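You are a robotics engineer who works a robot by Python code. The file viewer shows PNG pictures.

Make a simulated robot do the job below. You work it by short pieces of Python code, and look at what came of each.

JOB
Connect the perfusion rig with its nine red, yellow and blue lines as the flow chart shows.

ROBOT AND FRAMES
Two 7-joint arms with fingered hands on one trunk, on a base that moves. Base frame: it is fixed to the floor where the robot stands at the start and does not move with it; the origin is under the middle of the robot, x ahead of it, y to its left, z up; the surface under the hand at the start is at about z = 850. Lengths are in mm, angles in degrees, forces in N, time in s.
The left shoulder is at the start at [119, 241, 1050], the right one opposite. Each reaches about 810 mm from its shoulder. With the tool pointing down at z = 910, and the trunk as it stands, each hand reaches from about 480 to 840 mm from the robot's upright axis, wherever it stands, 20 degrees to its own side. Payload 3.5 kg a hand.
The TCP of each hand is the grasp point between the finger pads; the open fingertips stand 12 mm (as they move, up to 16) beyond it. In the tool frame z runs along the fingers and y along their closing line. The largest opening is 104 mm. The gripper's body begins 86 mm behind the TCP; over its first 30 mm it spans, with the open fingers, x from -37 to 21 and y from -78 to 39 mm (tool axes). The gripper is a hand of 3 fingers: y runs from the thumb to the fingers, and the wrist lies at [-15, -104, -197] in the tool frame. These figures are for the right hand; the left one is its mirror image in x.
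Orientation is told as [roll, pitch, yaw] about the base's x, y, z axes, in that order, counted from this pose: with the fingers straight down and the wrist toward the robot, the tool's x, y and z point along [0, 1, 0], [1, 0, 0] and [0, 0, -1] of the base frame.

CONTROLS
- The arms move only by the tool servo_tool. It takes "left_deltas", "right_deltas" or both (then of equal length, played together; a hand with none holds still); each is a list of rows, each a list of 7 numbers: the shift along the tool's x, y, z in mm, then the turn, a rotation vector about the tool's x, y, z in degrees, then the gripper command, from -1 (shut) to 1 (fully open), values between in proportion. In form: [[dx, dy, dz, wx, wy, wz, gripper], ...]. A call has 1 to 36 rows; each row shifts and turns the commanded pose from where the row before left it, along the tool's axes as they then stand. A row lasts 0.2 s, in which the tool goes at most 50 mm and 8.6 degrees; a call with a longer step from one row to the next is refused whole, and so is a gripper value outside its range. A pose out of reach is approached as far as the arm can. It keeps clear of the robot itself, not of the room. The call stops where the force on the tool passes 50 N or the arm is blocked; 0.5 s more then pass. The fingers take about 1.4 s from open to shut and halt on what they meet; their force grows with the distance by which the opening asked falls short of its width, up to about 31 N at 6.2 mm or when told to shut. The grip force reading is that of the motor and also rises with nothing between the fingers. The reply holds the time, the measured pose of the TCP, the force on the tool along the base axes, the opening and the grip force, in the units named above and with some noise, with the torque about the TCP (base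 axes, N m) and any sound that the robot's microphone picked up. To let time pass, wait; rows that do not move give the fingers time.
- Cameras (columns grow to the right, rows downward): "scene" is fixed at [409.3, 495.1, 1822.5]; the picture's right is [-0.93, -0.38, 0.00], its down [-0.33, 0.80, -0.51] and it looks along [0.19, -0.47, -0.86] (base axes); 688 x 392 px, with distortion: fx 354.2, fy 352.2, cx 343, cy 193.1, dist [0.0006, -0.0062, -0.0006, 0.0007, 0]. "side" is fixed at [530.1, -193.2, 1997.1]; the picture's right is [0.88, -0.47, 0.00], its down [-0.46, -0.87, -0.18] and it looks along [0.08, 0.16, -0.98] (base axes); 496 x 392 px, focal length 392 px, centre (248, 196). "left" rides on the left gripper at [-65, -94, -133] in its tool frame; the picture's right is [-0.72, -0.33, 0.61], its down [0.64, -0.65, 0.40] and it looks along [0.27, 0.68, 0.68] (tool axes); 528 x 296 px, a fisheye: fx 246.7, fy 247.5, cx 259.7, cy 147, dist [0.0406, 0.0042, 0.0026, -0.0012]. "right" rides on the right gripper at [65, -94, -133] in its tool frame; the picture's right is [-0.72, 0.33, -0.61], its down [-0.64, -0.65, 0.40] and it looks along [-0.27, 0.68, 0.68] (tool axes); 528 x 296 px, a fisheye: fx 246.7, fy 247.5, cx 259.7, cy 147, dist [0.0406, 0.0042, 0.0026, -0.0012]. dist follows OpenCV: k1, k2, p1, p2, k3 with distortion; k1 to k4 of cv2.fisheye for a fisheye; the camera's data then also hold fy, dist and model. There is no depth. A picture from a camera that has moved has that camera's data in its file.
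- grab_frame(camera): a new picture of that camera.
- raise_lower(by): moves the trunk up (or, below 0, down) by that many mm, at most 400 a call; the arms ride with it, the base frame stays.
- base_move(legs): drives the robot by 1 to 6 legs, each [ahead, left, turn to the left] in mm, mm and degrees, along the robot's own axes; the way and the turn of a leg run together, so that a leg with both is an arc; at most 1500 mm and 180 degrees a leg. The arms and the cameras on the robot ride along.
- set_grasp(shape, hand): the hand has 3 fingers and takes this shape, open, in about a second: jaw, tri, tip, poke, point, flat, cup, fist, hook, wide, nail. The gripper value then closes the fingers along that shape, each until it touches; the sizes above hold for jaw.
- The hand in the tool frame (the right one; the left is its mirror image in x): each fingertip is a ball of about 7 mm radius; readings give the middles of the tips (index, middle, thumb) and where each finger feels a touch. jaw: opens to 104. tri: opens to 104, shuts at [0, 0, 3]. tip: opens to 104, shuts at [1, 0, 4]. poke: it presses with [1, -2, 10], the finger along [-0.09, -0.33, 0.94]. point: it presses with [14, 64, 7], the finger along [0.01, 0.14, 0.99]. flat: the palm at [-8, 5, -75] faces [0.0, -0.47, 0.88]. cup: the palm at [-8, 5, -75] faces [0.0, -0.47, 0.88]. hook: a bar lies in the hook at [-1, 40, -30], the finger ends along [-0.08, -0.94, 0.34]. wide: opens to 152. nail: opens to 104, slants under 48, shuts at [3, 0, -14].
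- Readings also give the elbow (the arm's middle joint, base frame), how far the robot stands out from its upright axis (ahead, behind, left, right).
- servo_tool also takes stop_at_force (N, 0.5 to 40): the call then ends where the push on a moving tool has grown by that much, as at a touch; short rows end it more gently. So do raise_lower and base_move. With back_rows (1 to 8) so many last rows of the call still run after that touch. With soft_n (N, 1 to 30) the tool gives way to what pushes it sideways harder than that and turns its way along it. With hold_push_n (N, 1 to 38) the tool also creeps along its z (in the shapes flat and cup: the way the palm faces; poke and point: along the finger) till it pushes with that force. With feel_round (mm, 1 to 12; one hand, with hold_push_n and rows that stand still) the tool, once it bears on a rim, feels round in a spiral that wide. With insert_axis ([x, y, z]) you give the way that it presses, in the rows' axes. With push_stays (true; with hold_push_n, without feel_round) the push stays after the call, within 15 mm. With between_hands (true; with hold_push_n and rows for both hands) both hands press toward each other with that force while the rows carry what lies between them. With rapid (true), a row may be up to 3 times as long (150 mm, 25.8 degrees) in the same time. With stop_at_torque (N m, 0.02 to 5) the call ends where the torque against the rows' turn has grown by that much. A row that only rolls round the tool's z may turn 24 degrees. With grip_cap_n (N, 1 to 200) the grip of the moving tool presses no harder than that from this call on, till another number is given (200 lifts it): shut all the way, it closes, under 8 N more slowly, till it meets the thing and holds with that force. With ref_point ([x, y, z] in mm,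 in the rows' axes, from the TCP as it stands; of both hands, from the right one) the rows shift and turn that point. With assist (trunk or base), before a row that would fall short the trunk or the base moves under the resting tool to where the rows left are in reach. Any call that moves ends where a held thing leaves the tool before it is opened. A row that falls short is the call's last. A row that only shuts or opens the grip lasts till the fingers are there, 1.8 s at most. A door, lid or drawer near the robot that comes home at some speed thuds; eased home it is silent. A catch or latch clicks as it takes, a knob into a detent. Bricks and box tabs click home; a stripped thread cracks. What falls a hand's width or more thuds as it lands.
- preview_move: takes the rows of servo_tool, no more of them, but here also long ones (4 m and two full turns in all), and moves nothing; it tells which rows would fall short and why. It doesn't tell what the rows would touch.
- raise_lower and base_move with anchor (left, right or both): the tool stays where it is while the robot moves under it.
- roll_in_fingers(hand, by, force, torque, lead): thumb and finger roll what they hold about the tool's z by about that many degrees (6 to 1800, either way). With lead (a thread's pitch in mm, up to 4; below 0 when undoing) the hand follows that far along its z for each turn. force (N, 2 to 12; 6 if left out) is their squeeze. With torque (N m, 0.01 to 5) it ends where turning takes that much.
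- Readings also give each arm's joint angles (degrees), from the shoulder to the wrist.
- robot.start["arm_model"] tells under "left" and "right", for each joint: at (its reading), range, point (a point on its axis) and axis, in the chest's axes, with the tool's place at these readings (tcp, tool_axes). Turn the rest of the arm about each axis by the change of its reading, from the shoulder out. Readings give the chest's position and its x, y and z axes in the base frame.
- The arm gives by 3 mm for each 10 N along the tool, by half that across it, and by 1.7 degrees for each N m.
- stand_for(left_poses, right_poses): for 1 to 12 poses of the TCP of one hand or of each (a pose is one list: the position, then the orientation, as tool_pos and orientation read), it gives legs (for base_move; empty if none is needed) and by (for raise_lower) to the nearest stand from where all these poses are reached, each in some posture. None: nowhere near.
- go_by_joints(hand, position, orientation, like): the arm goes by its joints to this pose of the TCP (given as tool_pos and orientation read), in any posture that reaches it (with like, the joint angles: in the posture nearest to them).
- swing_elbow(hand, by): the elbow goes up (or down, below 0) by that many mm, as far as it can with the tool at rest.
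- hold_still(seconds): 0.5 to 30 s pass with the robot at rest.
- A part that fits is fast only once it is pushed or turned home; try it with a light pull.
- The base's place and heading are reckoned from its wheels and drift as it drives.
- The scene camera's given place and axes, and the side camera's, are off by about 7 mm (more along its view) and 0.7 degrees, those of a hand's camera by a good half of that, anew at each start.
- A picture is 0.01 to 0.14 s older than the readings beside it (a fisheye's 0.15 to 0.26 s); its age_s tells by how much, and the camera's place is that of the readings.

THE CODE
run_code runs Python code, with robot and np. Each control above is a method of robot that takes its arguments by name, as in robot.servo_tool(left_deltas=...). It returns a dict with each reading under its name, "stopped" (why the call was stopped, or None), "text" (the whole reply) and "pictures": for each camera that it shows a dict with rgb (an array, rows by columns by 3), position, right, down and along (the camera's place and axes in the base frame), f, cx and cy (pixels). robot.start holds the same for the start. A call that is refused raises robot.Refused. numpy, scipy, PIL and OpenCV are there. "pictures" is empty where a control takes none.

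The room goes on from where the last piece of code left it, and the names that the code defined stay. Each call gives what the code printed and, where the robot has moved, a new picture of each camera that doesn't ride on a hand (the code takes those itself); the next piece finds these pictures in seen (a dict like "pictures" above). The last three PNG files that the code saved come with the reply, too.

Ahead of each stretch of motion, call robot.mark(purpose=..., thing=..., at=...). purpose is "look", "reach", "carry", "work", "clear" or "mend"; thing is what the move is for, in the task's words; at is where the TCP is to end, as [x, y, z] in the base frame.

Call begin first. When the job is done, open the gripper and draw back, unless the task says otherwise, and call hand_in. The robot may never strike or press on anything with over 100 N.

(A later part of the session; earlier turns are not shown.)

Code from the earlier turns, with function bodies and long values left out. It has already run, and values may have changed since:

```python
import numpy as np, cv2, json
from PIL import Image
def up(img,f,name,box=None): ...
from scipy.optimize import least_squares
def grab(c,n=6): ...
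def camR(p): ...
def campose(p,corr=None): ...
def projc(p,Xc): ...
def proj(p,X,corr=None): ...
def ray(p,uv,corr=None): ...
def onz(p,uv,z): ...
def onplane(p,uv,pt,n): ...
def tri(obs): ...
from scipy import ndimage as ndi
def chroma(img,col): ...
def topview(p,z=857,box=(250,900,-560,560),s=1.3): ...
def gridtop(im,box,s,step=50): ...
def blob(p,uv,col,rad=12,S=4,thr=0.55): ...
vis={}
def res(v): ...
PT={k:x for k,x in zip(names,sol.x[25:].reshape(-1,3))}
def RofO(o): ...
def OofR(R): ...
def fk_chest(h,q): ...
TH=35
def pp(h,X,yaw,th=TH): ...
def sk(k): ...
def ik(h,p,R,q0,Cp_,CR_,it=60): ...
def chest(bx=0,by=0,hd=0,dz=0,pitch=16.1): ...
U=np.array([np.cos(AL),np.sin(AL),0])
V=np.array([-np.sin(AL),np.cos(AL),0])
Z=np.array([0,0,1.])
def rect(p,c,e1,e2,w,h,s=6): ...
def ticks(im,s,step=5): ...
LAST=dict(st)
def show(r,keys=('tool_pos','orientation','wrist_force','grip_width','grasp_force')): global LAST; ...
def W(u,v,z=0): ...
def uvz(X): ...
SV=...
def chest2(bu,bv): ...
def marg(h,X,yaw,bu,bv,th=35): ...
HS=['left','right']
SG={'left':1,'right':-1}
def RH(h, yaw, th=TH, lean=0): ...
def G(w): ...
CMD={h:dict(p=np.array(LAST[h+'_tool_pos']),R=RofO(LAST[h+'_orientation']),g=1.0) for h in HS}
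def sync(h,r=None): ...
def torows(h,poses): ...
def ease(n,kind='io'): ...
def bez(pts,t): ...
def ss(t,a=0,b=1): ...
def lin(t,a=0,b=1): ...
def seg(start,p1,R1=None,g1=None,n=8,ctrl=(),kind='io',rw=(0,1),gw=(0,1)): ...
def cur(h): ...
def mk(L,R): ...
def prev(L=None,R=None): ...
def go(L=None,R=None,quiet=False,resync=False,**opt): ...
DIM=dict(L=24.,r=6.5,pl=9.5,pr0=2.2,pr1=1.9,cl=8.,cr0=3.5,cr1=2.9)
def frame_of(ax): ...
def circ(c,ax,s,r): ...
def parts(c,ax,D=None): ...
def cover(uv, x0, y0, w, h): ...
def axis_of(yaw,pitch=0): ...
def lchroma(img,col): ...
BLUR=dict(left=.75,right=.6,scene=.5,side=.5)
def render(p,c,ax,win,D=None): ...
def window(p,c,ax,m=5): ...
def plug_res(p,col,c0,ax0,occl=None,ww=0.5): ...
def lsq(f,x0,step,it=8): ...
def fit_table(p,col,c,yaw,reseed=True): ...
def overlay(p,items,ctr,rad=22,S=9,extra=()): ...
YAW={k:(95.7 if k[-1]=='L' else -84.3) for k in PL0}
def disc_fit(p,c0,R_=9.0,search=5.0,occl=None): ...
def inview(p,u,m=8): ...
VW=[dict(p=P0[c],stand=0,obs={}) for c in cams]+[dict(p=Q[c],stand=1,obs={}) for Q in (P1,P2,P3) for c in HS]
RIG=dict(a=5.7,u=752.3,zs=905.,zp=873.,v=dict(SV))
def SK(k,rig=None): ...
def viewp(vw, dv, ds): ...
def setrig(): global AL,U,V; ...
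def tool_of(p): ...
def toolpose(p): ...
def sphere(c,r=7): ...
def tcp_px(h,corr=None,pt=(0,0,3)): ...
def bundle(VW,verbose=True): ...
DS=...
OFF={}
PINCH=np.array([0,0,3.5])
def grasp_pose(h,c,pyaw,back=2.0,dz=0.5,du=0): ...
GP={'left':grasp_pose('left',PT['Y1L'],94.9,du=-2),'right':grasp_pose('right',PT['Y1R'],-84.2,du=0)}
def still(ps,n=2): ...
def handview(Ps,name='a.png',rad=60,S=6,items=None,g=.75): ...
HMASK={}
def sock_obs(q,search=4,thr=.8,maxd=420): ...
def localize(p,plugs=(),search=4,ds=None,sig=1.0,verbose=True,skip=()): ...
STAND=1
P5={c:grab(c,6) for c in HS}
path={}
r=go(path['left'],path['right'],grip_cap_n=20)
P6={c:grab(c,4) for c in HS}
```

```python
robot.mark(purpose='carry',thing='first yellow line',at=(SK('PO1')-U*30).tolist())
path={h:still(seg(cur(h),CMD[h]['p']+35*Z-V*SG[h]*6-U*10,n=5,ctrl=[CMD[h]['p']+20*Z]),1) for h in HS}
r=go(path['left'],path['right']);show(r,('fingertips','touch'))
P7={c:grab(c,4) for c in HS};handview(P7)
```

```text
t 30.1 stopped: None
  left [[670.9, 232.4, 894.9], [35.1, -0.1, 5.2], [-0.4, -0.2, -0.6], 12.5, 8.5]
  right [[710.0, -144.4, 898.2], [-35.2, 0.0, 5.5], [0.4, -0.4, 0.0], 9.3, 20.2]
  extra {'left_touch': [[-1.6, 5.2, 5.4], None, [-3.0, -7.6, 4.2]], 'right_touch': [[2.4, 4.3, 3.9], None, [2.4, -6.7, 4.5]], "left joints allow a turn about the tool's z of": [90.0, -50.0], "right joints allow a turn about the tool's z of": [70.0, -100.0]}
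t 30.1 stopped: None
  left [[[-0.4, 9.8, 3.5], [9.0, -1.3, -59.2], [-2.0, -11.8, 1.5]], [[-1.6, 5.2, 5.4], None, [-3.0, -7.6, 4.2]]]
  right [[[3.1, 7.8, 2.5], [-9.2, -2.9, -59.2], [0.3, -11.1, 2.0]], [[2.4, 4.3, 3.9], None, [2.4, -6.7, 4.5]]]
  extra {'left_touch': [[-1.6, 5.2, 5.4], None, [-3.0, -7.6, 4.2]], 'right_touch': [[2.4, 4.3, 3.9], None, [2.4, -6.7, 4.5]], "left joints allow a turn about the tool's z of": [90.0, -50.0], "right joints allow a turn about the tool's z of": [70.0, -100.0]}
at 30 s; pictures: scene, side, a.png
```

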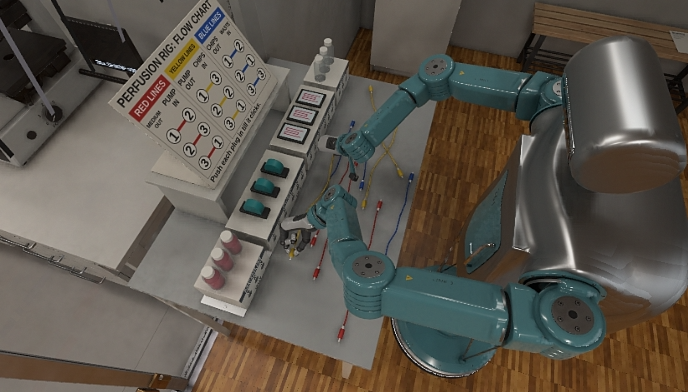

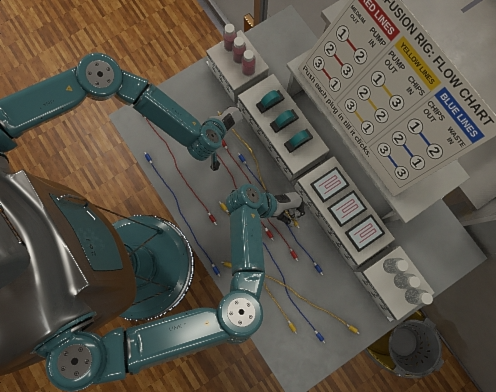

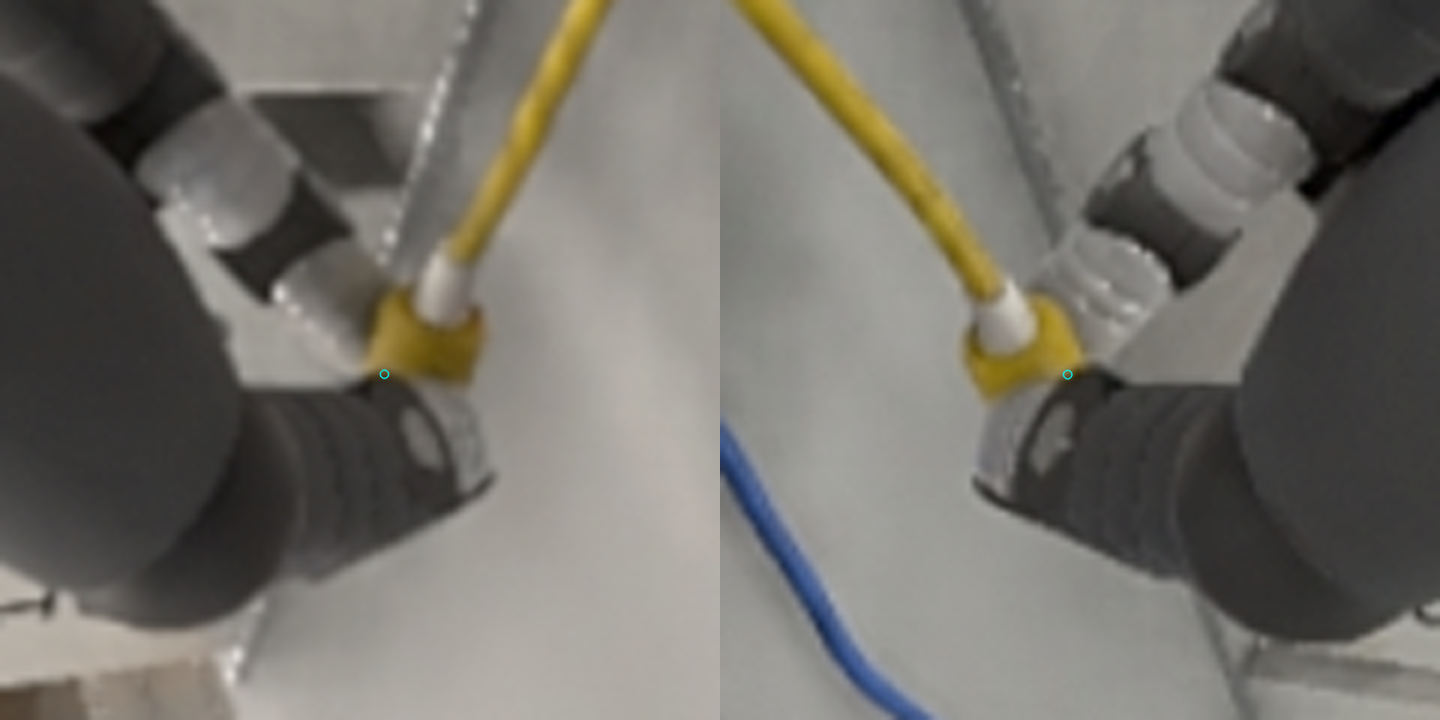

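```python
def hyaw(R): # yaw of the closing line
    return np.degrees(np.arctan2(R[1,1],R[0,1]))
def carry(h,p1,R1,n,ctrl,rw=(0,1)):
    return seg(cur(h),p1,R1,None,n,ctrl,'io',rw)
def ins_pose(h,k,gap,tip_t=None,th=TH):
    R=RH(h,RIG['a']-90*SG[h],th)
    tip=(R@PINCH+U*23) if tip_t is None else R@tip_t
    return SK(k)-U*gap-tip,R
for h in HS: OFF[h]=toolpose(localize(P7[h],[],verbose=True)['q'])[0]-CMD[h]['p'];print(OFF[h])
OFF['left']=np.array([4.2,-1.4,0]);OFF['right']=np.array([1.,-1.2,0])
TG={'left':'PO1','right':'CI3'};path={}
for h in HS:
    p1,R1=ins_pose(h,TG[h],12);p1=p1-OFF[h];p0=CMD[h]['p']
    path[h]=still(carry(h,p1,R1,15,[p0*.7+p1*.3-25*U+50*Z,p1-45*U+35*Z],(0,.95)),2)
_=prev(path['left'],path['right'])
print(np.array([np.r_[uvz(p),hyaw(R)] for p,R,g in path['left']]).round())
```

```text
left dv [-0.31  0.19  1.18 -0.07 -0.03  0.05] {'PI1': [0.13, 0.01], 'PI2': [-0.03, 0.09], 'PI3': [-0.09, -0.09]}
[ 4.26076495 -1.45840338 -1.13206323]
right dv [ 0.33  0.65 -0.72  0.03  0.02 -0.01] {'CI1': [0.08, 0.05], 'CI2': [-0.11, -0.08], 'W1': [0.01, 0.03]}
[ 1.5195619  -2.32457686 -0.62006292]
left_deltas 17 max step 18.1 8.1
right_deltas 17 max step 8.2 8.1
every row is in reach
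left fingertips at the last pose, as now bent (base frame): [[712.0, 64.0, 891.0], [683.0, 73.0, 947.0], [708.0, 85.0, 891.0]]
right fingertips at the last pose, as now bent (base frame): [[737.0, -159.0, 890.0], [712.0, -172.0, 948.0], [741.0, -177.0, 893.0]]
[[688. 157. 902.   2.]
 [686. 149. 908.  -3.]
 [683. 138. 915.  -9.]
 [681. 125. 920. -15.]
 [679. 109. 924. -22.]
 [678.  91. 927. -30.]
 [678.  73. 928. -38.]
 [679.  56. 926. -46.]
 [682.  40. 923. -54.]
 [686.  26. 919. -61.]
 [691.  16. 914. -69.]
 [697.   9. 909. -75.]
 [703.   4. 903. -81.]
 [709.   2. 898. -84.]
 [714.   2. 894. -84.]
 [714.   2. 894. -84.]
 [714.   2. 894. -84.]]
at 30 s; pictures: scene, side
```

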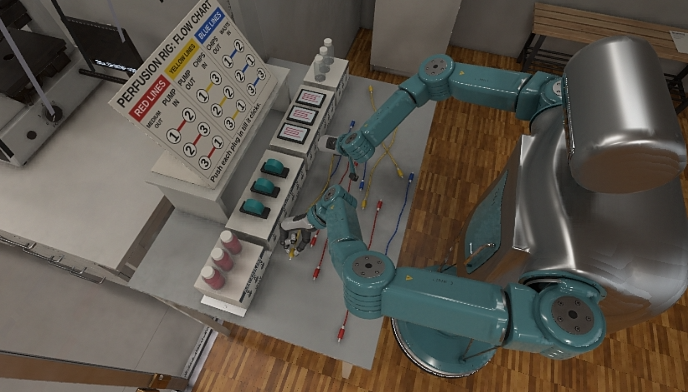

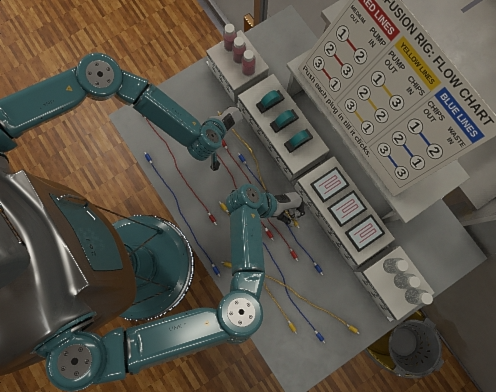

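```python
r=go(path['left'],path['right']);show(r,('fingertips','touch','elbow','joint angles'))
P8={c:grab(c,6) for c in HS};handview(P8)
up(np.vstack([P8['left']['rgb'],P8['right']['rgb']]),2.8,'c.png')
```

```text
t 33.7 stopped: None
  left [[710.0, 72.3, 893.4], [35.0, -0.1, -84.5], [-0.1, 0.1, -0.9], 6.9, 9.5]
  right [[737.7, -167.1, 893.8], [-34.7, 0.1, 96.0], [0.1, 0.8, 0.1], 8.8, 19.8]
  extra {'left_mean force': [0.17, 0.62, -0.18], 'left_touch': [[-1.7, 3.7, 3.9], None, [-1.8, -6.3, 4.7]], 'right_mean force': [-0.17, 0.46, -0.02], 'right_touch': [[4.0, 3.2, 4.0], None, [4.4, -6.9, 3.9]], "left joints allow a turn about the tool's z of": [10.0, -120.0], "right joints allow a turn about the tool's z of": [30.0, -230.0]}
t 33.7 stopped: None
  left [[[-1.7, 8.8, 3.8], [9.0, -1.3, -59.2], [-0.3, -11.4, 1.9]], [[-1.7, 3.7, 3.9], None, [-1.8, -6.3, 4.7]], [435.1, 316.0, 1232.6], [95.5, 5.5, -134.4, 67.9, 41.1, -1.4, 21.3]]
  right [[[3.0, 7.1, 3.2], [-9.2, -2.9, -59.2], [3.4, -10.9, 2.1]], [[4.0, 3.2, 4.0], None, [4.4, -6.9, 3.9]], [449.0, -343.5, 1252.3], [100.3, 36.4, -145.3, 69.6, 27.3, 25.3, 18.8]]
  extra {'left_mean force': [0.17, 0.62, -0.18], 'left_touch': [[-1.7, 3.7, 3.9], None, [-1.8, -6.3, 4.7]], 'right_mean force': [-0.17, 0.46, -0.02], 'right_touch': [[4.0, 3.2, 4.0], None, [4.4, -6.9, 3.9]], "left joints allow a turn about the tool's z of": [10.0, -120.0], "right joints allow a turn about the tool's z of": [30.0, -230.0]}
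at 34 s; pictures: scene, side, a.png, c.png
```

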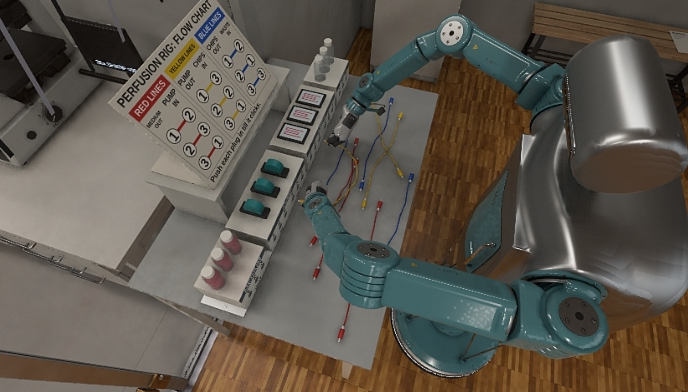

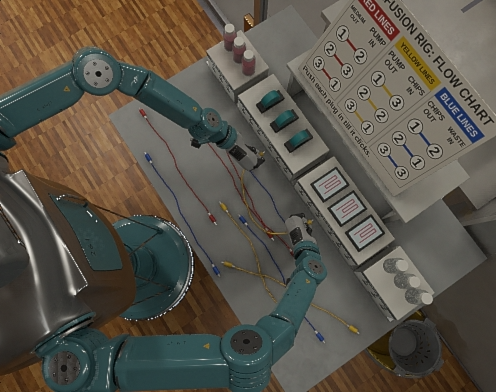

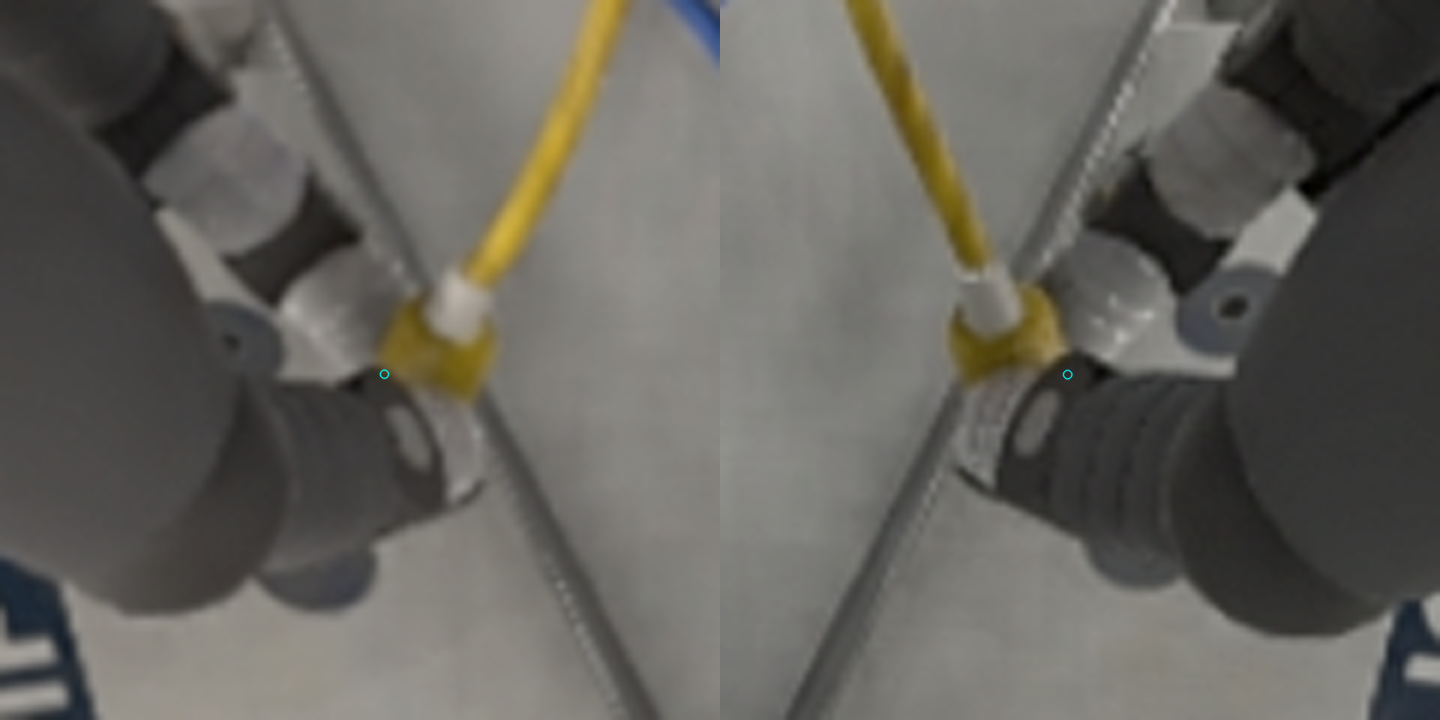

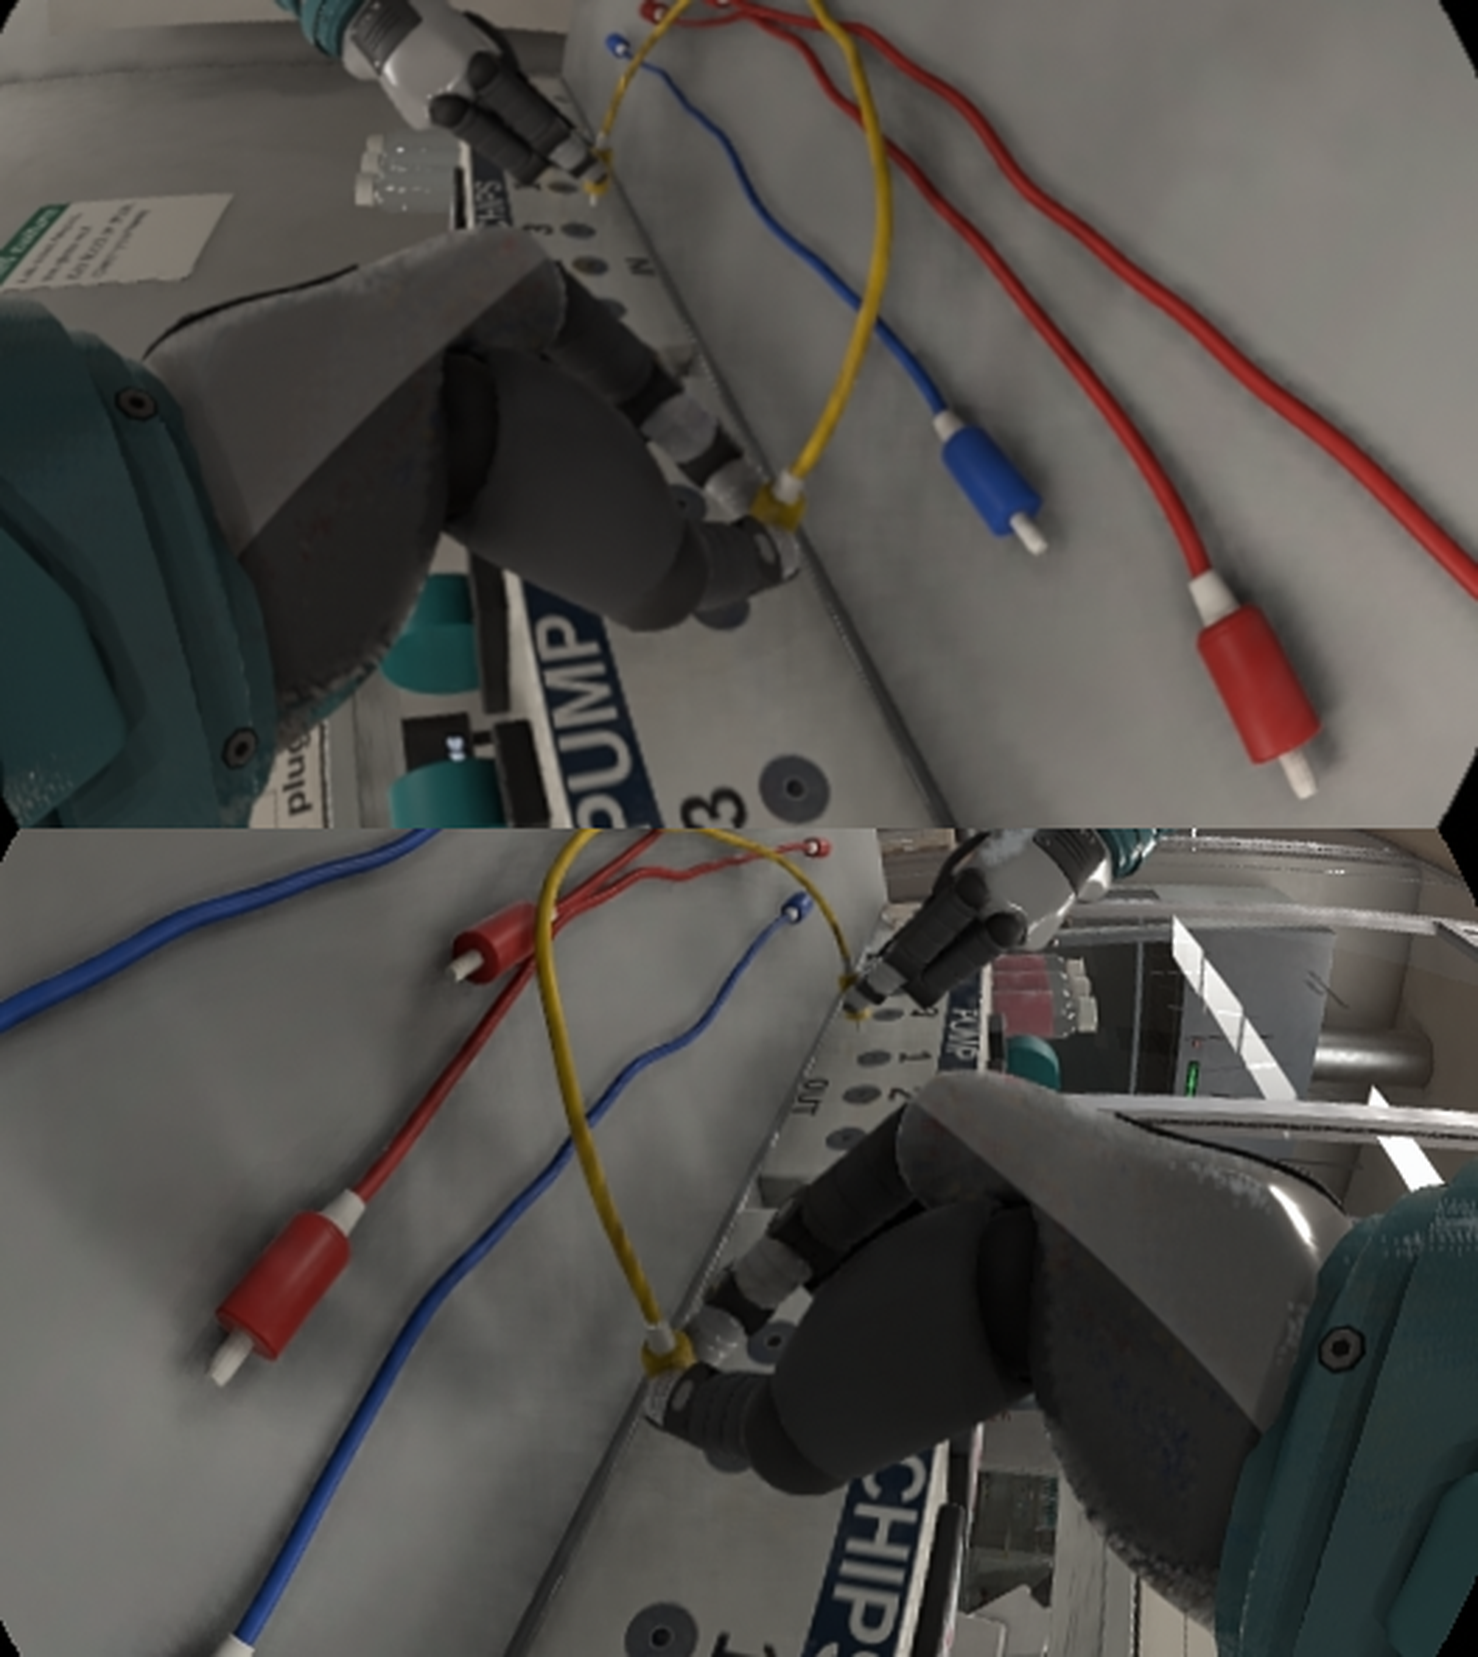

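```python
P8={c:grab(c,12) for c in ['left','right','side','scene']}
L8={h:localize(P8[h],[],search=5) for h in HS}
Q={h:L8[h]['q'] for h in HS};Q['side']=P8['side'];Q['scene']=P8['scene']
OT={'left':'right','right':'left'}
def bright(p,g=.75): q=dict(p);q['rgb']=np.clip(255*(p['rgb']/255.)**g*1.15,0,255).astype(np.uint8);return q
def multiview(Q,est,name='a.png',socks=None,draw=True):
    rows=[]
    for h in est:
        c,ax=est[h];ims=[]
        for cam,rad in ((h,27),(OT[h],21),('side',12),('scene',12)):
            if cam not in Q: ims.append(np.zeros((378,378,3),np.uint8));continue
            ex=[circ(SK(socks[h]),U,0,2.2)] if socks else []
            im=overlay(bright(Q[cam]),[(c,ax)] if draw else [],proj(Q[cam],c+ax*(0 if cam==h else 8)),rad,int(round(378/2/rad)),extra=ex);ims.append(cv2.resize(im,(378,378)))
        rows.append(np.hstack(ims))
    Image.fromarray(np.vstack(rows)).save(name)
est={}
for h in HS:
    o,R=toolpose(Q[h]);OFF[h]=o-CMD[h]['p'];print(h,uvz(o).round(1),OofR(R).round(2),OFF[h].round(1))
    est[h]=(o+R@np.array([-1.5*SG[h],-1.5,6])+2*U,U.copy())
multiview(Q,est,'a.png',TG);multiview(Q,est,'b.png',None,False)
```

```text
left dv [-0.55 -0.26 -1.29  0.    0.04 -0.01] {'PI3': [0.07, -0.04]}
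right dv [ 0.59 -0.38 -0.87 -0.03  0.01 -0.05] {'PO1': [0.09, 0.06], 'PO2': [-0.11, -0.03]}
left [ 7.165e+02 -3.000e-01  8.931e+02] [ 3.511e+01 -4.000e-02 -8.465e+01] [ 3.  -1.8 -1.4]
right [ 718.  -241.4  893. ] [-3.483e+01  2.000e-02  9.577e+01] [ 1.4 -2.6 -1.4]
at 34 s; pictures: a.png, b.png
```

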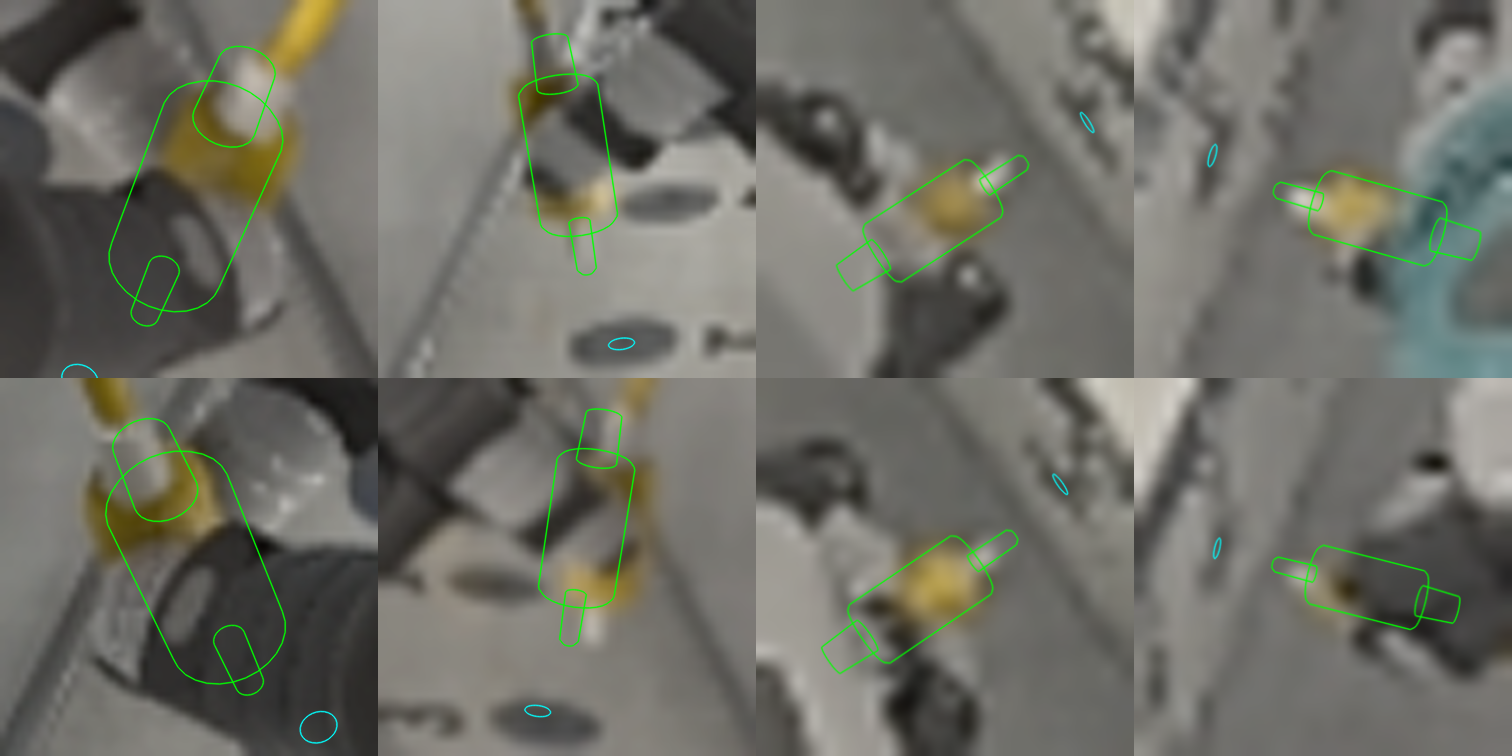

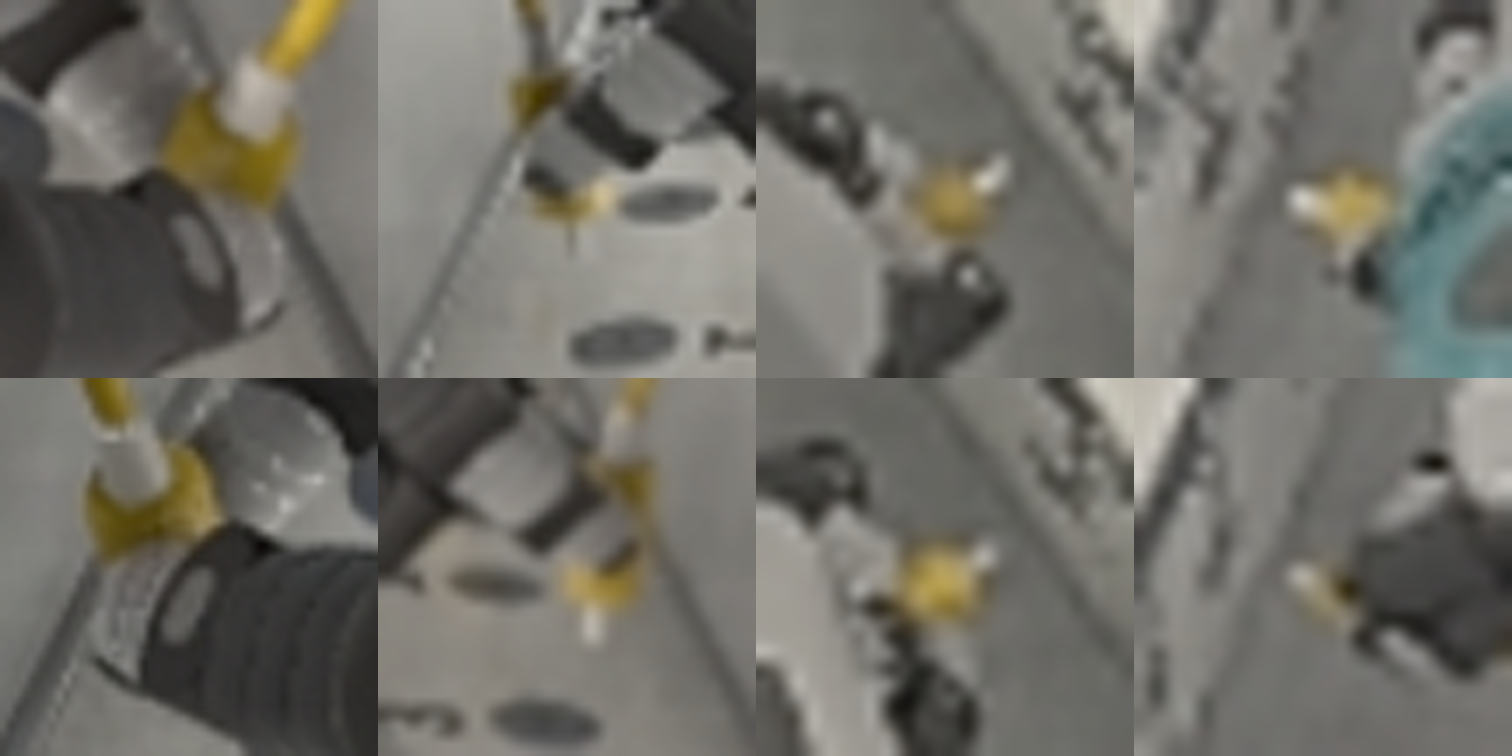

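```python
RS=9.3
def disc_fit2(p,c0,occl=None,search=4):
    c0=np.array(c0,float);H,W_=p['rgb'].shape[:2];lum=p['rgb'].astype(float).mean(2);s=BLUR[p['name']]
    sat=np.ptp(p['rgb'].astype(float),axis=2)/(lum+10)
    def setup(c):
        u=proj(p,circ(c,U,0,RS+2.7));x0,y0=np.maximum(np.floor(u.min(0)-3),0).astype(int);x1,y1=np.minimum(np.ceil(u.max(0)+3),[W_,H]).astype(int)
        if x1-x0<6 or y1-y0<6: return None
        win=(x0,y0,x1-x0,y1-y0);full=cover(u,*win)>.01;m=full.copy()
        m|=ndi.binary_dilation(cover(proj(p,circ(c,U,0,RS)),*win)>.3,iterations=2)&(cover(proj(p,circ(c,U,0,RS+4.5)),*win)>.3)
        n0=m.sum()
        m&=~ndi.binary_dilation(sat[y0:y1,x0:x1]>.45,iterations=2)
        if occl is not None: m&=~occl[y0:y1,x0:x1]
        area=cv2.contourArea(u.astype(np.float32))
        if m.sum()<25 or m.sum()<.4*area: return None
        L=lum[y0:y1,x0:x1][m];yy,xx=np.mgrid[:win[3],:win[2]];xx=(xx[m]/win[2]-.5);yy=(yy[m]/win[3]-.5)
        def f(x,full_=False):
            cc=c+V*x[0]+Z*x[1];d=ndi.gaussian_filter(cover(proj(p,circ(cc,U,0,RS*1.004)),*win),s)[m];hh=ndi.gaussian_filter(cover(proj(p,circ(cc,U,0,2.2)),*win),s)[m]
            A=np.stack([np.ones_like(d),d,hh,xx*(1-d),yy*(1-d)],1);k=np.linalg.lstsq(A,L,rcond=None)[0]
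            return (k,A@k-L,m.sum()/max(n0,area)) if full_ else (A@k-L)/2
        return f
    best=None;c=c0
    f=setup(c)
    if f is None: return None
    sc=np.linalg.norm(c-p['position'])/p['f']
    for it in range(3):
        f=setup(c)
        if f is None: return None
        x,e=lsq(f,[0,0],[.4*sc,.3*sc],5);k,r,fr=f(x,True);c=c+V*x[0]+Z*x[1]
        if np.abs(x).max()<.3: break
    if np.linalg.norm(c-c0)>search+2 or k[1]>-12: return None
    return proj(p,c),float(np.sqrt(np.mean(r**2))/-k[1]),fr
polyLc=np.array([(0,295),(150,335),(350,255),(440,225),(520,220),(575,260),(665,360),(715,410),(765,470),(810,500),(810,580),(700,620),(690,625),(620,645),(450,550),(400,660),(290,740),(265,830),(0,830)])/2.8
polyRc=np.array([(1478,320),(1340,390),(1150,275),(1000,238),(930,238),(890,290),(790,370),(730,430),(685,480),(635,510),(635,595),(745,630),(770,675),(830,672),(1020,570),(1060,680),(1210,790),(1210,830),(1478,830)])/2.8
HMC={}
for h,pg in (('left',polyLc),('right',polyRc)):
    m=np.zeros((296,528),np.uint8);cv2.fillPoly(m,[pg.astype(np.int32)],1);HMC[h]=m>0
def capmask(p,caps):
    H,W_=p['rgb'].shape[:2];m=np.zeros((H,W_),np.uint8)
    for a,b,ra,rb in caps:
        u=proj(p,np.vstack([sphere(np.array(a),ra)[:200],sphere(np.array(b),rb)[:200]]));cv2.fillConvexPoly(m,cv2.convexHull(np.round(u).astype(np.int32)),1)
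    return m>0
def hand_caps(h,o,R,tips=None):
    s=-SG[h];tips=tips or LAST[h+'_fingertips'];T=lambda v:o+R@np.array(v,float);ti=np.array(tips[0]);tt=np.array(tips[2])
    return dict(index=[(T(ti+[0,1,0]),T(ti+[2*s,14,-10]),7.5,8.5),(T(ti+[2*s,14,-10]),T([5*s,33,-28]),8.5,10),(T([5*s,33,-28]),T([10*s,30,-80]),10,13)],
      thumb=[(T(tt+[0,-1,0]),T(tt+[0,-7,-15]),7.5,9.5),(T(tt+[0,-7,-15]),T([0,-32,-50]),9.5,13)],
      mid=[(T([-11*s,28,-22]),T([-14*s,30,-80]),10,13),(T([-11*s,28,-22]),T([-10*s,5,-25]),10,9)])
def sock_obs(q,search=4,thr=.12,maxd=470,closed=True,skip=()):
    out={};h=q['name'];occ=(HMC if closed else HMASK)[h].copy()
    oh=OT[h];o2,R2=CMD[oh]['p']+OFF[oh],CMD[oh]['R']
    if np.linalg.norm(o2-q['position'])<600 and (o2-q['position'])@q['along']>50: occ|=capmask(q,sum(hand_caps(oh,o2,R2).values(),[]))
    for k in SV:
        if k in skip or k in DONE: continue
        c=SK(k);o,R=campose(q);d=c-o
        if d@R[:,2]<20 or np.linalg.norm(d)>maxd or d@U/np.linalg.norm(d)<.3: continue
        if not inview(q,proj(q,c),0): continue
        f=disc_fit2(q,c,occ,search)
        if f and f[1]<thr: out[k]=(f[0],(.12 if f[2]>.9 else .25)*max(1,f[1]/.06),f[1],f[2])
    return out
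DONE=set()
def localize(p,plugs=(),search=4,ds=None,sig=1.0,verbose=True,skip=(),closed=True):
    ds=DS[STAND] if ds is None else ds
    vw=dict(p=p,stand=STAND,obs={});dv=np.zeros(6);q=viewp(vw,dv,ds)
    for it in range(2):
        so=sock_obs(q,search if it==0 else 2,closed=closed,skip=skip);vw['obs']={k:v[:2] for k,v in so.items()}
        for k in plugs:
            c,yaw,e=fit_table(q,k[0].lower(),PT[k],YAW[k],False);vw['obs'][k]=(proj(q,c),.35)
        ks=list(vw['obs'])
        if not ks: print('nothing seen');break
        X=np.array([SK(k) if k in SV else PT[k] for k in ks]);uv=np.array([vw['obs'][k][0] for k in ks]);s=np.array([vw['obs'][k][1] for k in ks])[:,None]
        f=lambda dv:np.r_[((proj(viewp(vw,dv,ds),X)-uv)/s).ravel(),dv/[sig,sig,sig,.1,.1,.1]]
        dv=least_squares(f,dv,loss='soft_l1',f_scale=2).x;q=viewp(vw,dv,ds)
    if verbose and ks: print(p['name'],'dv',dv.round(2),{k:(proj(q,x)-u).round(2).tolist()+[round(float(vw['obs'][k][1]),2)] for k,x,u in zip(ks,X,uv)})
    vw['q']=q;return vw
L8={'left':localize(P8['left'],['B1L']),'right':localize(P8['right'],['R1R'])}
for h in HS:
    im=cv2.resize(bright(P8[h])['rgb'],None,fx=2.8,fy=2.8,interpolation=cv2.INTER_CUBIC)
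    for k in SV:
        if (SK(k)-P8[h]['position'])@P8[h]['along']>20: cv2.polylines(im,[((proj(L8[h]['q'],circ(SK(k),U,0,RS))+.5)*2.8*16-8).astype(np.int32)],True,(0,255,0) if k in L8[h]['obs'] else (255,0,0),1,cv2.LINE_AA,4)
    vis[h]=im
Image.fromarray(np.vstack([vis['left'],vis['right']])).save('a.png')
```

```text
left dv [-2.33 -0.6  -0.68 -0.19  0.07 -0.02] {'PI3': [0.15, 0.05, 0.17], 'CI2': [0.11, -0.04, 0.25], 'CI3': [-0.03, -0.0, 0.12], 'CO1': [-0.14, -0.09, 0.25], 'B1L': [-0.48, -0.16, 0.35]}
right dv [-0.04 -0.07 -1.05 -0.03  0.05 -0.17] {'PI3': [0.29, -0.07, 0.25], 'PO1': [-0.01, 0.06, 0.14], 'PO2': [-0.14, -0.01, 0.15], 'PO3': [0.1, 0.09, 0.38], 'CO1': [-0.07, 0.31, 0.41], 'R1R': [0.09, -0.22, 0.35]}
at 34 s; pictures: a.png
```

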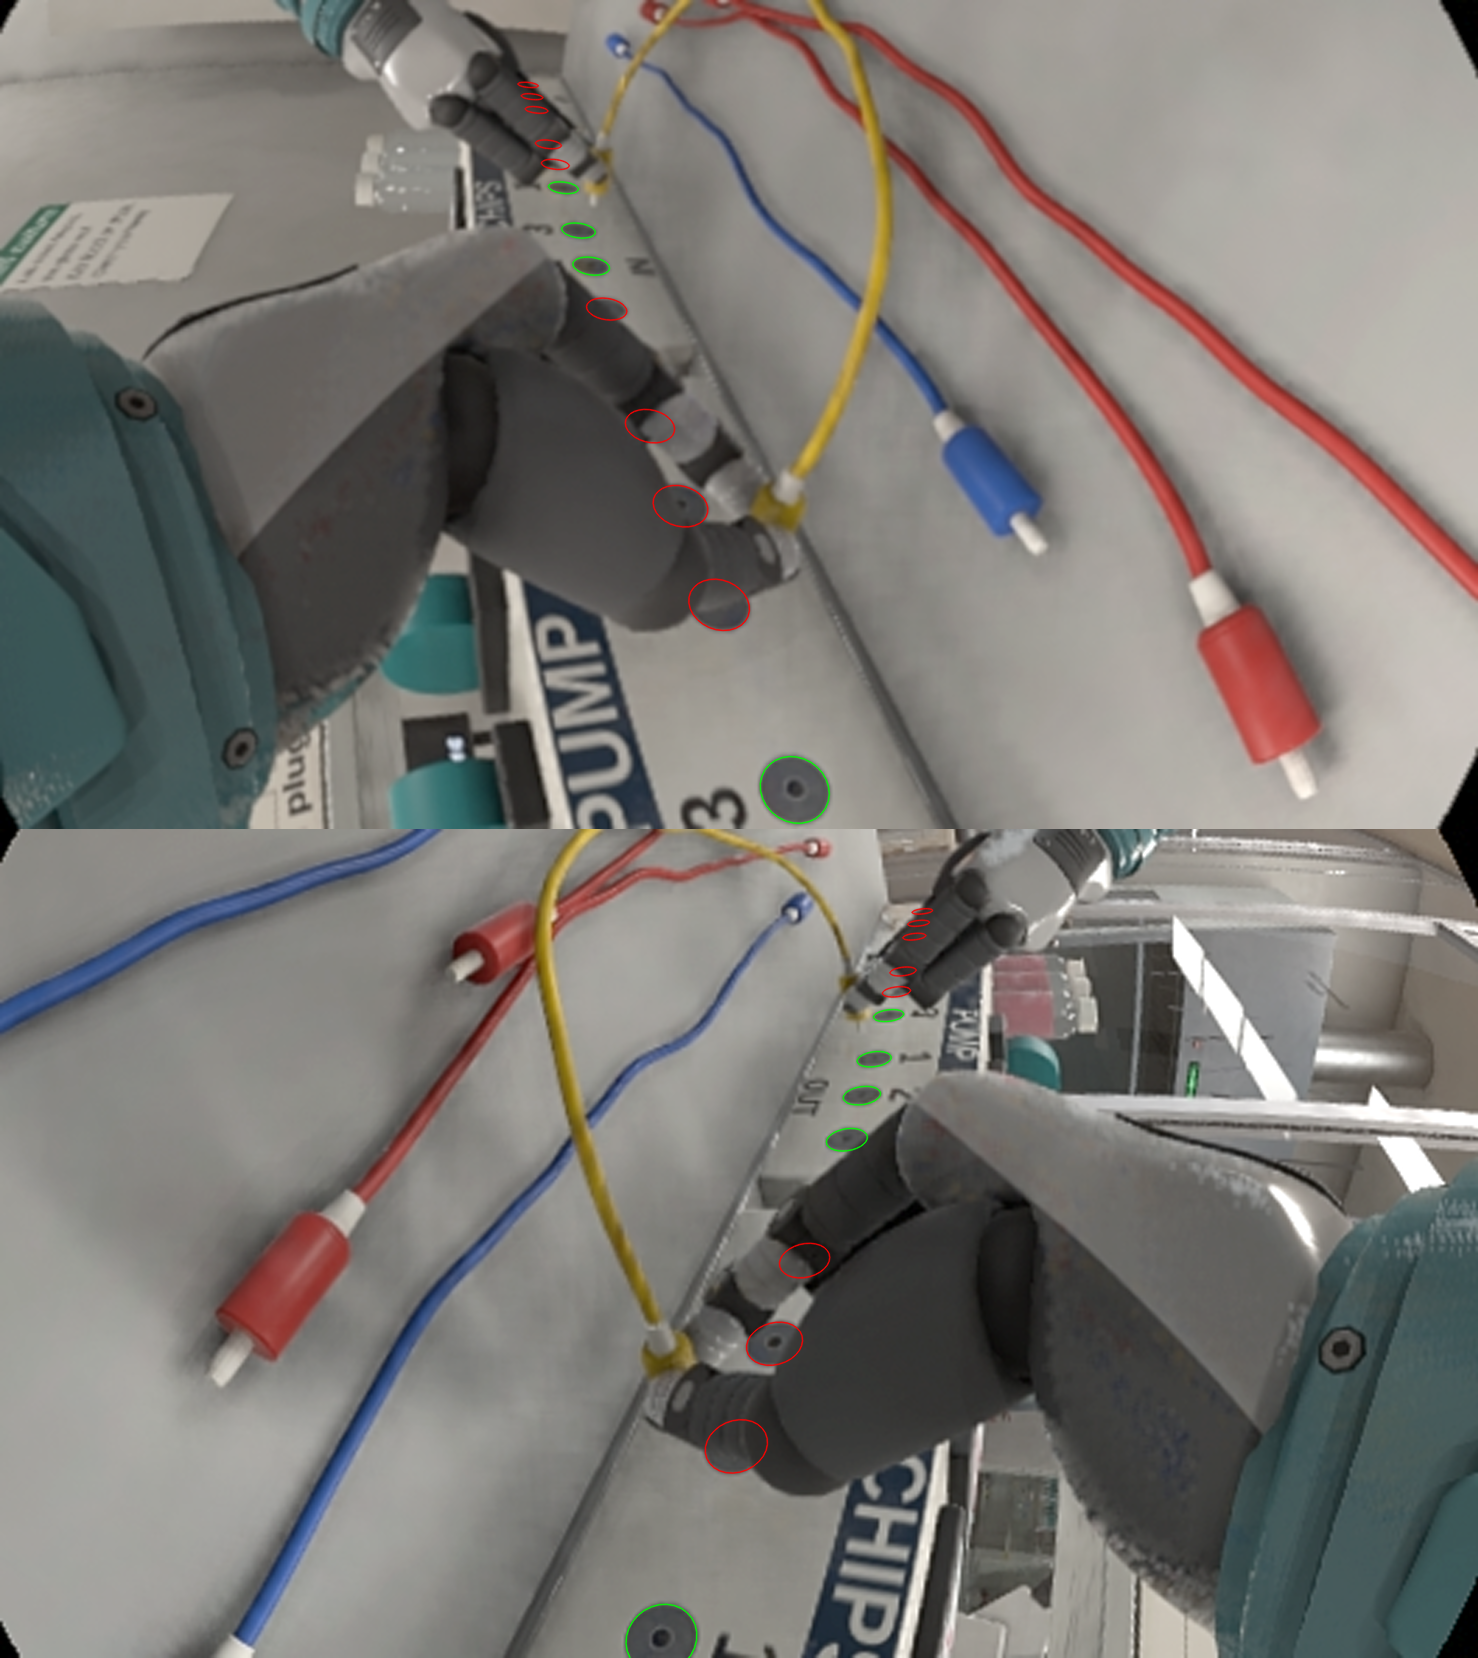

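```python
VW+= [L8['left'],L8['right']]
DS=bundle(VW)
Q={h:L8[h]['q'] for h in HS};Q['side']=P8['side'];Q['scene']=P8['scene']
CBL=dict(left=1.0,right=.9,scene=.8,side=.8)
def held_res(p,col,c0,ax0,occl,own):
    win=window(p,c0,ax0);x0,y0,w,h=win
    if w<5 or h<5: return None
    cr=p['rgb'][y0:y0+h,x0:x0+w];ch=lchroma(cr,col);wh=cr.astype(float)[...,{'r':1,'y':2,'b':0}[col]]
    b0,w0,t0=render(p,c0,ax0,win);oc=occl[y0:y0+h,x0:x0+w]
    m=(ndi.distance_transform_edt((b0+w0)<.5)<3.5)&(t0<.1)&~oc
    P_=parts(c0,ax0);key='col' if own else 'pin';k0=cover(proj(p,P_[key]),*win)
    mw=(ndi.distance_transform_edt(k0<.3)<2.6)&(t0<.1)&~oc
    yy,xx=np.mgrid[:h,:w];xx=(xx-w/2)/w*2;yy=(yy-h/2)/h*2;ex=np.sqrt(max(CBL[p['name']]**2-BLUR[p['name']]**2,.01))
    if m.sum()<15: return None
    def f(c,ax,d=(0,0)):
        q=dict(p);q['cx']=p['cx']+d[0];q['cy']=p['cy']+d[1]
        b,wv,_=render(q,c,ax,win);bc=ndi.gaussian_filter(b,ex)
        A=np.stack([np.ones_like(b),bc]+([bc*xx,bc*yy] if p['name'] in HS else []),-1)[m]
        r1=A@np.linalg.lstsq(A,ch[m],rcond=None)[0]-ch[m]
        if mw.sum()<10: return r1/5
        A=np.stack([np.ones_like(b),xx,yy,b,wv],-1)[mw]
        r2=A@np.linalg.lstsq(A,wh[mw],rcond=None)[0]-wh[mw]
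        return np.r_[r1/5,r2/7]
    return f
polyT={'left':np.array([(225,385),(330,385),(350,368),(392,362),(425,385),(470,400),(495,440),(495,490),(440,540),(225,640)]),
       'right':np.array([(1250,385),(1125,385),(1105,362),(1062,352),(1030,372),(975,392),(945,440),(945,490),(1010,540),(1250,640)])-[720,0]}
def own_mask(p,tips=None):
    h=p['name'];o,R=toolpose(p);cp=hand_caps(h,o,R,tips)
    return ndi.binary_dilation(capmask(p,cp['thumb']),iterations=2)
def fit_held(h,Q,col,c,ax,use=('own','other','side'),tips=None,verbose=True):
    o,R=toolpose(Q[h]);cp=hand_caps(h,o,R,tips);x=np.zeros(5);cams_=[]
    for it in range(3):
        fs=[]
        for u_ in use:
            cam={'own':h,'other':OT[h]}.get(u_,u_)
            if cam not in Q: continue
            p=Q[cam]
            if u_=='own': oc=own_mask(p,tips)
            elif u_=='other': oc=capmask(p,cp['index']+cp['mid'])|HMC[cam]
            else: oc=capmask(p,[cp['index'][1],cp['index'][2],cp['thumb'][1]]+cp['mid']+[(o+R@[0,0,-30],o+R@[0,0,-100],12,25)])
            f=held_res(p,col,c,ax,oc,u_=='own')
            if f: fs.append((u_,f))
        a0,e1,e2=frame_of(ax);nf=len(fs)
        def un(x): return c+x[:3],(a0+np.radians(x[3])*e1+np.radians(x[4])*e2)/np.linalg.norm(a0+np.radians(x[3])*e1+np.radians(x[4])*e2)
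        def F(x):
            cc,aa=un(x);r=[]
            for i,(u_,f) in enumerate(fs):
                d=x[5+2*i:7+2*i];r+= [f(cc,aa,d),d/{'own':.03,'other':.05}.get(u_,.12)*.3]
            r.append([(R.T@(cc-o))[1]/3+.4]);r.append((aa-U)*57/15)
            return np.concatenate(r)
        x,e=lsq(F,np.zeros(5+2*nf),[.25,.25,.25,1,1]+[.1]*(2*nf),6);c,ax=un(x)
        if np.abs(x[:3]).max()<.15: break
    if verbose: print(h,'in tool',(R.T@(c-o)).round(1),'yaw',np.degrees(np.arctan2(ax@V,ax@U)).round(1),'pitch',np.degrees(np.arcsin(ax[2])).round(1),'e',round(e,2),'shifts',x[5:].round(2))
    return c,ax
def tipof(c,ax): return c+ax*(DIM['L']/2+DIM['pl'])
for use in [('own','other','side'),('own','other'),('own','side'),('own',)]:
    print(use);e2={}
    for h in HS:
        e2[h]=fit_held(h,Q,'y',est[h][0]-2*Z-1*U,U.copy(),use);print('   tip-socket',uvz(tipof(*e2[h])-SK(TG[h])).round(1))
    if len(use)==3: E8=e2
multiview(Q,E8,'a.png',TG)
ims=[]
for h in HS:
    p=bright(Q[h]);p['rgb']=p['rgb'].copy();p['rgb'][own_mask(Q[h])]//=2;ims.append(overlay(p,[],proj(p,E8[h][0]),27,7))
    q=bright(Q[OT[h]]);q['rgb']=q['rgb'].copy();cp=hand_caps(h,*toolpose(Q[h]));q['rgb'][capmask(q,cp['index']+cp['mid'])]//=2;ims.append(overlay(q,[],proj(q,E8[h][0]),27,7))
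Image.fromarray(np.hstack(ims)).save('b.png')
```

```text
0 scene 42 rms 0.21 dv [ 0.  0. -0.  0.  0.  0.]
1 side 40 rms 0.28 dv [ 0. -0.  0. -0. -0. -0.]
2 left 38 rms 0.22 dv [-0.5   0.13 -0.31  0.05  0.05 -0.05]
3 right 45 rms 0.2 dv [ 0.33 -0.27  0.39 -0.05 -0.08  0.03]
4 left 25 rms 0.06 dv [-0.23  0.25 -0.37 -0.03  0.02  0.01]
5 right 9 rms 0.04 dv [ 0.18  0.33  0.85  0.04 -0.03  0.03]
6 left 25 rms 0.06 dv [-0.23 -1.29  0.17 -0.01  0.02 -0.08]
7 right 9 rms 0.03 dv [ 0.87  0.33 -0.43  0.02 -0.07  0.04]
8 left 9 rms 0.07 dv [ 0.66  0.34 -0.81 -0.02 -0.01  0.05]
9 right 10 rms 0.07 dv [ 0.03  0.51  0.91 -0.   -0.02 -0.06]
10 left 4 rms 0.06 dv [-0.37  0.66  1.27  0.03 -0.02  0.01]
11 right 5 rms 0.09 dv [-0.18 -0.41 -0.38 -0.03  0.05 -0.01]
12 left 5 rms 0.09 dv [-1.45 -0.49 -0.45 -0.07  0.03 -0.01]
13 right 6 rms 0.11 dv [ 0.57 -0.45 -0.57 -0.02  0.01 -0.12]
cams [[-4.87  4.93 -6.38 -0.41 -0.05 -1.09]
 [ 1.84  2.37 -8.48  0.01  0.19  0.04]
 [-0.94  6.15 -4.38 -0.54  0.24  0.19]
 [-0.1   1.89  0.98 -0.11  0.61 -0.  ]] 
sd [0.45 0.48 0.64 0.1  0.06 0.07 0.42 0.48 0.63 0.1  0.06 0.07] 
ds [[ 0.    0.    0.  ]
 [ 2.44  1.26 -0.13]]
{'a': 5.81, 'u': 755.19, 'zs': 891.88, 'zp': 856.84, 'v': {'M1': 304.2, 'M2': 264.1, 'M3': 224.1, 'PI1': 139.3, 'PI2': 99.3, 'PI3': 59.4, 'PO1': -0.3, 'PO2': -40.3, 'PO3': -80.3, 'CI1': -160.2, 'CI2': -200.2, 'CI3': -240.2, 'CO1': -299.9, 'CO2': -339.9, 'CO3': -379.9, 'W1': -464.7, 'W2': -504.7, 'W3': -544.7}}
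tip [array([-0.5,  0.2]), array([-0.2,  0.3])]
('own', 'other', 'side')
left in tool [-0.8 -1.8  8.5] yaw 4.8 pitch 6.0 e 0.86 shifts [-0.03  0.03 -0.15 -0.29 -0.06  0.19]
   tip-socket [-14.7   2.8  -3. ]
right in tool [ 2.2 -1.7  9. ] yaw -5.1 pitch 0.1 e 0.86 shifts [-0.01  0.05 -0.04 -0.01 -0.5  -0.49]
   tip-socket [-13.3  -5.5  -7. ]
('own', 'other')
left in tool [-0.7 -1.8  8.5] yaw 5.0 pitch 6.1 e 0.87 shifts [-0.04  0.03 -0.16 -0.28]
   tip-socket [-14.7   2.9  -3. ]
right in tool [ 2.2 -1.8  8.9] yaw -5.1 pitch 0.2 e 0.86 shifts [ 0.    0.04 -0.02  0.  ]
   tip-socket [-13.3  -5.5  -7. ]
('own', 'side')
left in tool [ 0.7 -1.  10.2] yaw 9.2 pitch 9.6 e 0.84 shifts [ 0.02 -0.   -0.5   0.64]
   tip-socket [-12.9   3.6  -2.3]
right in tool [ 2.  -3.2  7.2] yaw -9.1 pitch 4.8 e 0.97 shifts [ 0.03  0.02 -0.59 -1.22]
   tip-socket [-14.4  -8.5  -3.8]
('own',)
left in tool [ 0.6 -1.6  9.8] yaw 10.9 pitch 10.4 e 0.86 shifts [-0.03 -0.01]
   tip-socket [-13.3   4.8  -1.7]
right in tool [ 2.5 -4.4  5.8] yaw -10.2 pitch 5.3 e 0.97 shifts [0.03 0.  ]
   tip-socket [-15.7 -10.   -2.8]
at 34 s; pictures: a.png, b.png
```

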